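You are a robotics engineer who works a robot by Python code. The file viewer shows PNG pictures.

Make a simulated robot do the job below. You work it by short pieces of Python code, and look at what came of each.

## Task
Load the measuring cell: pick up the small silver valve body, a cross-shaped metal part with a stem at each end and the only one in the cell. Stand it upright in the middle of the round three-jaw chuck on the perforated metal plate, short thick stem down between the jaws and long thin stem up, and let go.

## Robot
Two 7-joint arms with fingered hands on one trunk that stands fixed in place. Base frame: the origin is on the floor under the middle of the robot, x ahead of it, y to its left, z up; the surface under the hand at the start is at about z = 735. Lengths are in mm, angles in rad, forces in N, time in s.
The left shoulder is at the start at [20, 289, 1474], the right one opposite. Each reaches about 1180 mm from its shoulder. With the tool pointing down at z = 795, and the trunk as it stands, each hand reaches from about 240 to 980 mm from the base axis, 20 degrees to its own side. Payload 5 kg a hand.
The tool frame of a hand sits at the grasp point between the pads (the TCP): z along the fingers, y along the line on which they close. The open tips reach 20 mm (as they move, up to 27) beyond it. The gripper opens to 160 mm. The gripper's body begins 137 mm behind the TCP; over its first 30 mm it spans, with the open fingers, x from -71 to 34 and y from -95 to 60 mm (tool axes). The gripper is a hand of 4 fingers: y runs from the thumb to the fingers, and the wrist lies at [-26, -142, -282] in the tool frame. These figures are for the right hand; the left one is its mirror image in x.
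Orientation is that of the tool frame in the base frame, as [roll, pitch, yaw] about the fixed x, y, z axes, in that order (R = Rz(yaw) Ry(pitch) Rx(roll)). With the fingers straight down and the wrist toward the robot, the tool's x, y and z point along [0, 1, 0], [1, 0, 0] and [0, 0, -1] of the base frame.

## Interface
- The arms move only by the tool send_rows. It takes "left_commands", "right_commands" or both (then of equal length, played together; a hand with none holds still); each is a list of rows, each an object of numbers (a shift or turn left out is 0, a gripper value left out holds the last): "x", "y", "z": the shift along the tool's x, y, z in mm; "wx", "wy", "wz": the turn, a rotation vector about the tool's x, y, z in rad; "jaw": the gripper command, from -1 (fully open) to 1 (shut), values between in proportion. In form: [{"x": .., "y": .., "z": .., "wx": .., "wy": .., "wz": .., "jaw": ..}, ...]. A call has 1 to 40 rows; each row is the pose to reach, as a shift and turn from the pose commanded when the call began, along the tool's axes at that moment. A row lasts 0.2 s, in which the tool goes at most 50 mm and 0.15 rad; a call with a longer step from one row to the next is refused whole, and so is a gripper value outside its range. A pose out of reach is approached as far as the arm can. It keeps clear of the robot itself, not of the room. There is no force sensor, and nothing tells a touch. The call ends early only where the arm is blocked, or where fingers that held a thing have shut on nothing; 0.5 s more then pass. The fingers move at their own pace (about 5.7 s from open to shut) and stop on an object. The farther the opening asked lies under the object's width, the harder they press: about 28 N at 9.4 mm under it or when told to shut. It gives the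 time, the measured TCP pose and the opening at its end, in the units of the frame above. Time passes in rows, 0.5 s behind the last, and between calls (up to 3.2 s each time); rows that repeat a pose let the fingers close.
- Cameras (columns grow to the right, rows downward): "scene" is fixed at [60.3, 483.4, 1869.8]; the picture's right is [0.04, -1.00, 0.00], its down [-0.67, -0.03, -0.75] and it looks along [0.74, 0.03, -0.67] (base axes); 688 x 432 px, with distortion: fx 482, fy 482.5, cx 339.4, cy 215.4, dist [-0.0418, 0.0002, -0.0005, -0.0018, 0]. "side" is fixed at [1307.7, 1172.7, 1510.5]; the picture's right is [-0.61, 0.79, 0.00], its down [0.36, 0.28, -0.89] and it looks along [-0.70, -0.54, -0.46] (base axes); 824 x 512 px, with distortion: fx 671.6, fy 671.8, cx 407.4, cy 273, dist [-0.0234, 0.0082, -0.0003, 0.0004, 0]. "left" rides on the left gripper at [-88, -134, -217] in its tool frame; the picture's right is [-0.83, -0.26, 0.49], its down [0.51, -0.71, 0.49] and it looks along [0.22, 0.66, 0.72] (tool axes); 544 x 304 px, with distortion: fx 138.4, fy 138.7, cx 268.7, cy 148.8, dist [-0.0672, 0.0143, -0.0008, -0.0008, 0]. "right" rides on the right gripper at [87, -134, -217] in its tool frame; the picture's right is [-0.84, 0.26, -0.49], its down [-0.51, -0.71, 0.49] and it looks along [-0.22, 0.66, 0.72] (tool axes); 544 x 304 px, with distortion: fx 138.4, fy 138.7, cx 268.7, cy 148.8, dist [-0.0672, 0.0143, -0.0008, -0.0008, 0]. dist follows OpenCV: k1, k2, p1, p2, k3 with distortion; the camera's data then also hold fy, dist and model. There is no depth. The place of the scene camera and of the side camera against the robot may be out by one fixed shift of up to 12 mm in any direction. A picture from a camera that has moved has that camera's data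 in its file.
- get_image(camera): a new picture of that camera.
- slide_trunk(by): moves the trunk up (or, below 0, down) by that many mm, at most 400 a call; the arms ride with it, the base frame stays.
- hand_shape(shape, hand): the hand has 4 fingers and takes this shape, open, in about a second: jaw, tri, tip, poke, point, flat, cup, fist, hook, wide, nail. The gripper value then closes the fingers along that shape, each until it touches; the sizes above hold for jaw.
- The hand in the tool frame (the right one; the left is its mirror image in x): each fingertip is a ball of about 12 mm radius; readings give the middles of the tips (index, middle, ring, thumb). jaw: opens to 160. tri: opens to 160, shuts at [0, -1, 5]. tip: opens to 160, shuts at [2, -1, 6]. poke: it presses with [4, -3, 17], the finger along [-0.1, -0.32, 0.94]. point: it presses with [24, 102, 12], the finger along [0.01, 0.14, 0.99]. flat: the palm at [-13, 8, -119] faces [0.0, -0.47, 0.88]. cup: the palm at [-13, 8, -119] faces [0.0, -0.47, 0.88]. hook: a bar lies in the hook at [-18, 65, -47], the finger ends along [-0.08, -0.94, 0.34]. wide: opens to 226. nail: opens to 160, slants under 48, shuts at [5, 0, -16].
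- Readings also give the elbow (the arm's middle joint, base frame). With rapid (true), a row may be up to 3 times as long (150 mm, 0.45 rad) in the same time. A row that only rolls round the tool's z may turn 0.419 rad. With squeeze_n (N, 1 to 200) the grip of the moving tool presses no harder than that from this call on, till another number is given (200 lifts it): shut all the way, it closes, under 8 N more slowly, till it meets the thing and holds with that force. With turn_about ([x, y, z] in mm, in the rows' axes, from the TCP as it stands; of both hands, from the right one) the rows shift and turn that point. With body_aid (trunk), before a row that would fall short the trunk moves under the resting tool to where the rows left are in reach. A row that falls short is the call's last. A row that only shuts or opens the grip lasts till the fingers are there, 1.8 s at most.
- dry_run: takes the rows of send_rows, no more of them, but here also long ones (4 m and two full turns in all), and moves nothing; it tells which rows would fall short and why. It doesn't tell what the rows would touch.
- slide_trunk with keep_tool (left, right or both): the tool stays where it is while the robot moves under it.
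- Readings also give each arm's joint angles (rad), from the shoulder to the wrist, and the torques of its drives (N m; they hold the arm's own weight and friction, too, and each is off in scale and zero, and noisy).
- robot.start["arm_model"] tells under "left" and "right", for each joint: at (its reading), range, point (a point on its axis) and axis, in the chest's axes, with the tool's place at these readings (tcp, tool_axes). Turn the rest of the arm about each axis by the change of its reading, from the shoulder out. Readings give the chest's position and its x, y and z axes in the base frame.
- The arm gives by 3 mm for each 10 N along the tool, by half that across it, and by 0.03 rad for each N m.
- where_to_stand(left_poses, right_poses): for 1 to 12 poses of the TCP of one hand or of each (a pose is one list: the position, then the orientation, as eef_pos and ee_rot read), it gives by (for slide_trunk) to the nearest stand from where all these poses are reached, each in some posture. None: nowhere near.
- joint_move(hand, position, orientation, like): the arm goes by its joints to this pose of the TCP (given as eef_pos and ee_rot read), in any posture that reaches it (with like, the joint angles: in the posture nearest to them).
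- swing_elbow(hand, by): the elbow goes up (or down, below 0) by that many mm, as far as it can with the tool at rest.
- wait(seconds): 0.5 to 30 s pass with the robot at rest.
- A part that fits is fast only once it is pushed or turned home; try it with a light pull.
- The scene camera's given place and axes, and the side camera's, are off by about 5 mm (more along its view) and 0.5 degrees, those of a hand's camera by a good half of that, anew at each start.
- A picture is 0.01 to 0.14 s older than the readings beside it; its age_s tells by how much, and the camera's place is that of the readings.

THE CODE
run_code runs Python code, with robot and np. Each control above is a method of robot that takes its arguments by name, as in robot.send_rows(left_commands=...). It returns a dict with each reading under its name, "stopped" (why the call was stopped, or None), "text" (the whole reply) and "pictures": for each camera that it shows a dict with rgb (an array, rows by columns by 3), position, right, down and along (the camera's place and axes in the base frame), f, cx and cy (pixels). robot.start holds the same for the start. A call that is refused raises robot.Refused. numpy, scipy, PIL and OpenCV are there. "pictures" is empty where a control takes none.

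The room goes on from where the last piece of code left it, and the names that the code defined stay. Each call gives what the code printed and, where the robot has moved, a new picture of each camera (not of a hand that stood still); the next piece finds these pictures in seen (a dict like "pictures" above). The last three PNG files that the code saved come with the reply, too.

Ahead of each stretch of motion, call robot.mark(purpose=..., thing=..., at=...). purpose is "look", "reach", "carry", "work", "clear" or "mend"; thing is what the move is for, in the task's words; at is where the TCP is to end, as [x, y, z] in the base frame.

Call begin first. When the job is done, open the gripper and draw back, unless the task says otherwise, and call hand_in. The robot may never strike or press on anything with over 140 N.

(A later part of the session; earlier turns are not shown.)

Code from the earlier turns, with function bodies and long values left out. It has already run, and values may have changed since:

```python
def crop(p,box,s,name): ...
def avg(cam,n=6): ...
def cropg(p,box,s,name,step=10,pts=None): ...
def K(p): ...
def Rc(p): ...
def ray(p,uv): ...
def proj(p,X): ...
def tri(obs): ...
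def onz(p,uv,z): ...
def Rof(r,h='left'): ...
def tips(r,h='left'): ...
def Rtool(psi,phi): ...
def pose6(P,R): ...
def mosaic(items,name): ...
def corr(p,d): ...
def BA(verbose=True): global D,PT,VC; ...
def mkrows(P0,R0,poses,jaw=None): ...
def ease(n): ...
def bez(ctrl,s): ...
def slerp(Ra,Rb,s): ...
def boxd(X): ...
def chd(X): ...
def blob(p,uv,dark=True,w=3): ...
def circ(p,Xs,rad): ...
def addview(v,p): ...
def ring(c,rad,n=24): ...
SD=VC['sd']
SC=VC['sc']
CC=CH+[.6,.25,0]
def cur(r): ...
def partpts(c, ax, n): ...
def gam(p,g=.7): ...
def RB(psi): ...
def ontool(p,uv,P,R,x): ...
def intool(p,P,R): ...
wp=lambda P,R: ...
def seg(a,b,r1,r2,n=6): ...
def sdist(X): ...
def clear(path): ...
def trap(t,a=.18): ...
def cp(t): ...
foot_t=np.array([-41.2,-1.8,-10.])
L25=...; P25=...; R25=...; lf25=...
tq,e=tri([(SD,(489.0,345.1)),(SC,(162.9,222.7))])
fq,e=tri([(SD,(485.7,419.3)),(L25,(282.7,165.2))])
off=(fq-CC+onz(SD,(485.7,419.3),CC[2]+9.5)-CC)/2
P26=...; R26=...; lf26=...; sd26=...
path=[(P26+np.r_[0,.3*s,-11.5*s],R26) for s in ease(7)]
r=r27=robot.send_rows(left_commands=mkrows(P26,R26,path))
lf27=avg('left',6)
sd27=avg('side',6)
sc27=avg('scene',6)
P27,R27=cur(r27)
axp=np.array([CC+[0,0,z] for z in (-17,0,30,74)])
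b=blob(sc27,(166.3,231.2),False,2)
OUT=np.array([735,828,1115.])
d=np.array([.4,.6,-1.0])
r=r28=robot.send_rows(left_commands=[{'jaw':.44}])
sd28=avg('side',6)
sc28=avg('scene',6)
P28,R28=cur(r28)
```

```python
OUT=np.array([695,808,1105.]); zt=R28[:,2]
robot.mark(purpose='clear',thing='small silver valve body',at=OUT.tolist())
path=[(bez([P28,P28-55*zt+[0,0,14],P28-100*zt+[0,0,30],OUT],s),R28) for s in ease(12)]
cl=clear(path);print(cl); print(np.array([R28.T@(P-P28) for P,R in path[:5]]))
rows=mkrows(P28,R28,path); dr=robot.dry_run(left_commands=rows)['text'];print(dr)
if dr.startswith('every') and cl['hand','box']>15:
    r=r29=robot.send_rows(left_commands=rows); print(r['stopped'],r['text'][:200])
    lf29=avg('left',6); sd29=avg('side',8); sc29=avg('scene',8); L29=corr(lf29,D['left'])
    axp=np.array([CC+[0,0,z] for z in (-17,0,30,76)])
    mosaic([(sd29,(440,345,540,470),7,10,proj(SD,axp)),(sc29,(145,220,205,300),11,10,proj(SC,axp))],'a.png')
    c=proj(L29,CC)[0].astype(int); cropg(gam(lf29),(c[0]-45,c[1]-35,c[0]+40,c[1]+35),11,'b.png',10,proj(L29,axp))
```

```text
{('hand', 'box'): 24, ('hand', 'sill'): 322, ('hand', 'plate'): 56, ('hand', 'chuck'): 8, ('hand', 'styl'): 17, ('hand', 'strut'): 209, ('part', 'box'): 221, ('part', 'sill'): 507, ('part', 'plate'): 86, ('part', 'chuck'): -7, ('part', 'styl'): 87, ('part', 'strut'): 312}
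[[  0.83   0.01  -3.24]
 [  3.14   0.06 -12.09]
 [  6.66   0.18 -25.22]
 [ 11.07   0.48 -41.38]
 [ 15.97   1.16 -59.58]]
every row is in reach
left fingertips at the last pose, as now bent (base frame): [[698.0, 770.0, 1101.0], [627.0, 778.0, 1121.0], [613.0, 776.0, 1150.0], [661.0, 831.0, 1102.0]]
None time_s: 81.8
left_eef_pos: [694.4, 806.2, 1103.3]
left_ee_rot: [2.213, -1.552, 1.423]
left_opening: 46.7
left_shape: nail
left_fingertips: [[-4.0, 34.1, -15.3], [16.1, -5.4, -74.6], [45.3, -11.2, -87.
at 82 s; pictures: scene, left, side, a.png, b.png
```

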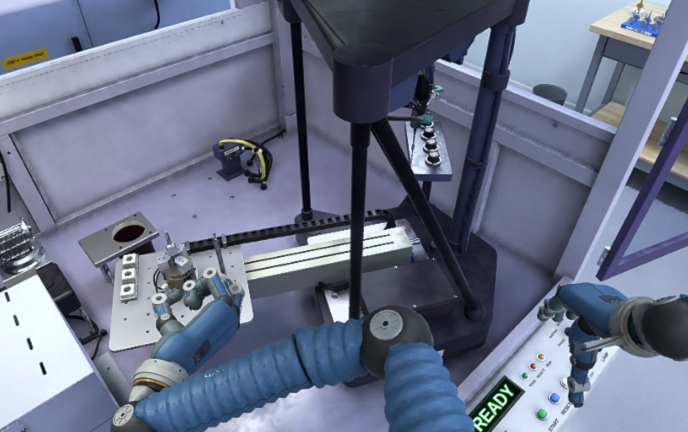

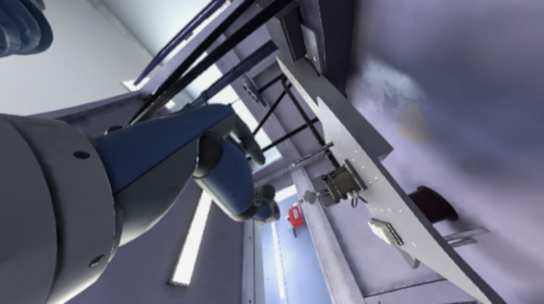

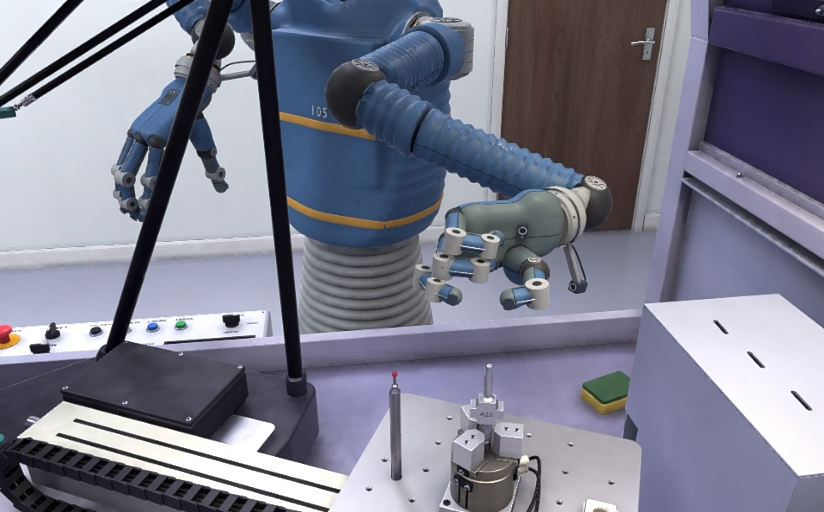

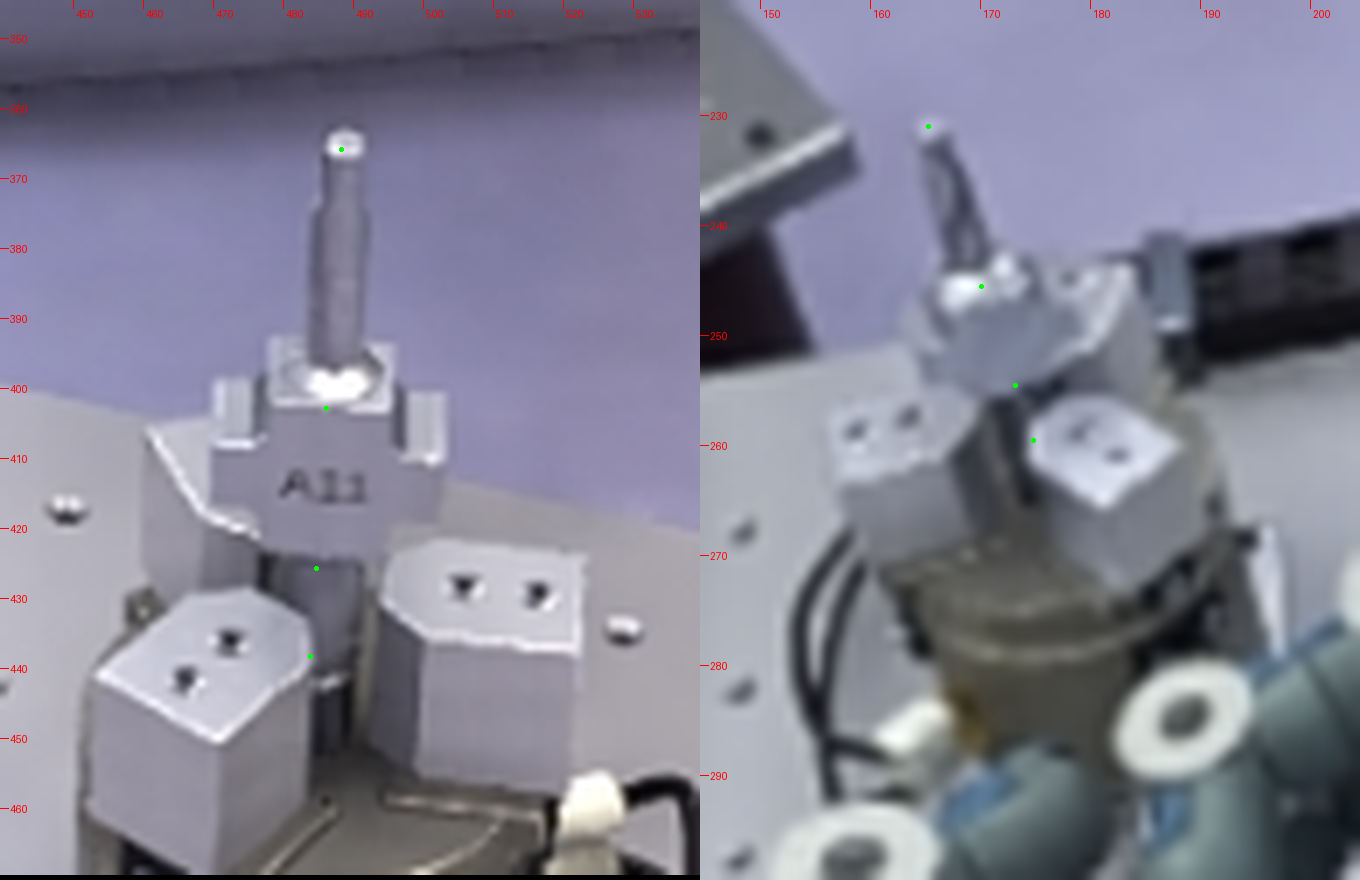

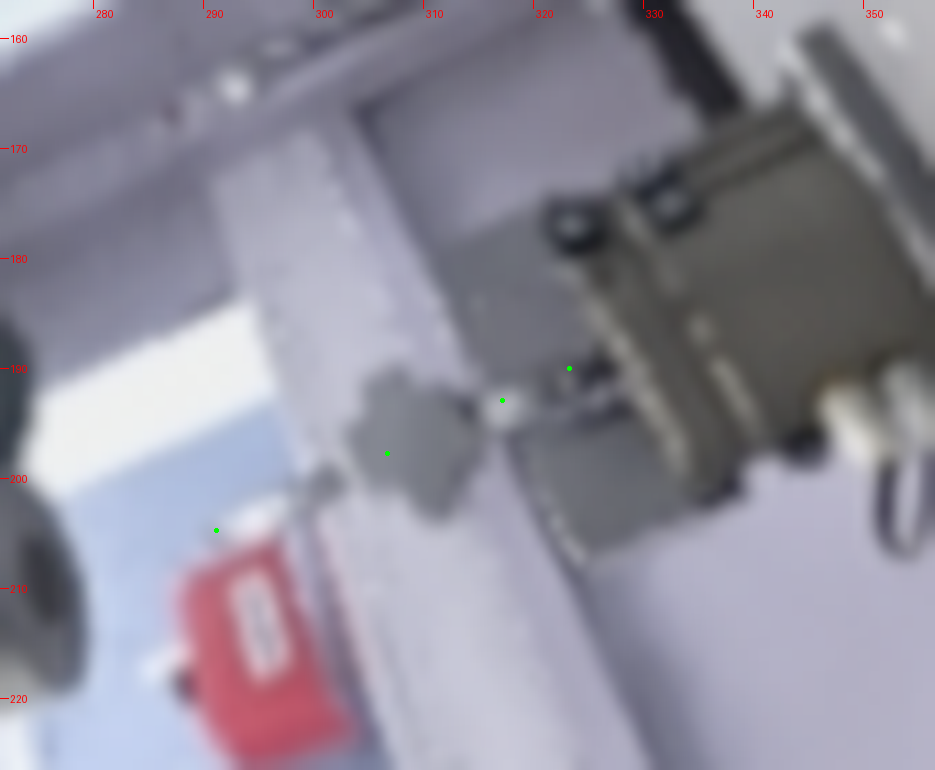

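Request:
hand_in()

```text
Handed in.
```

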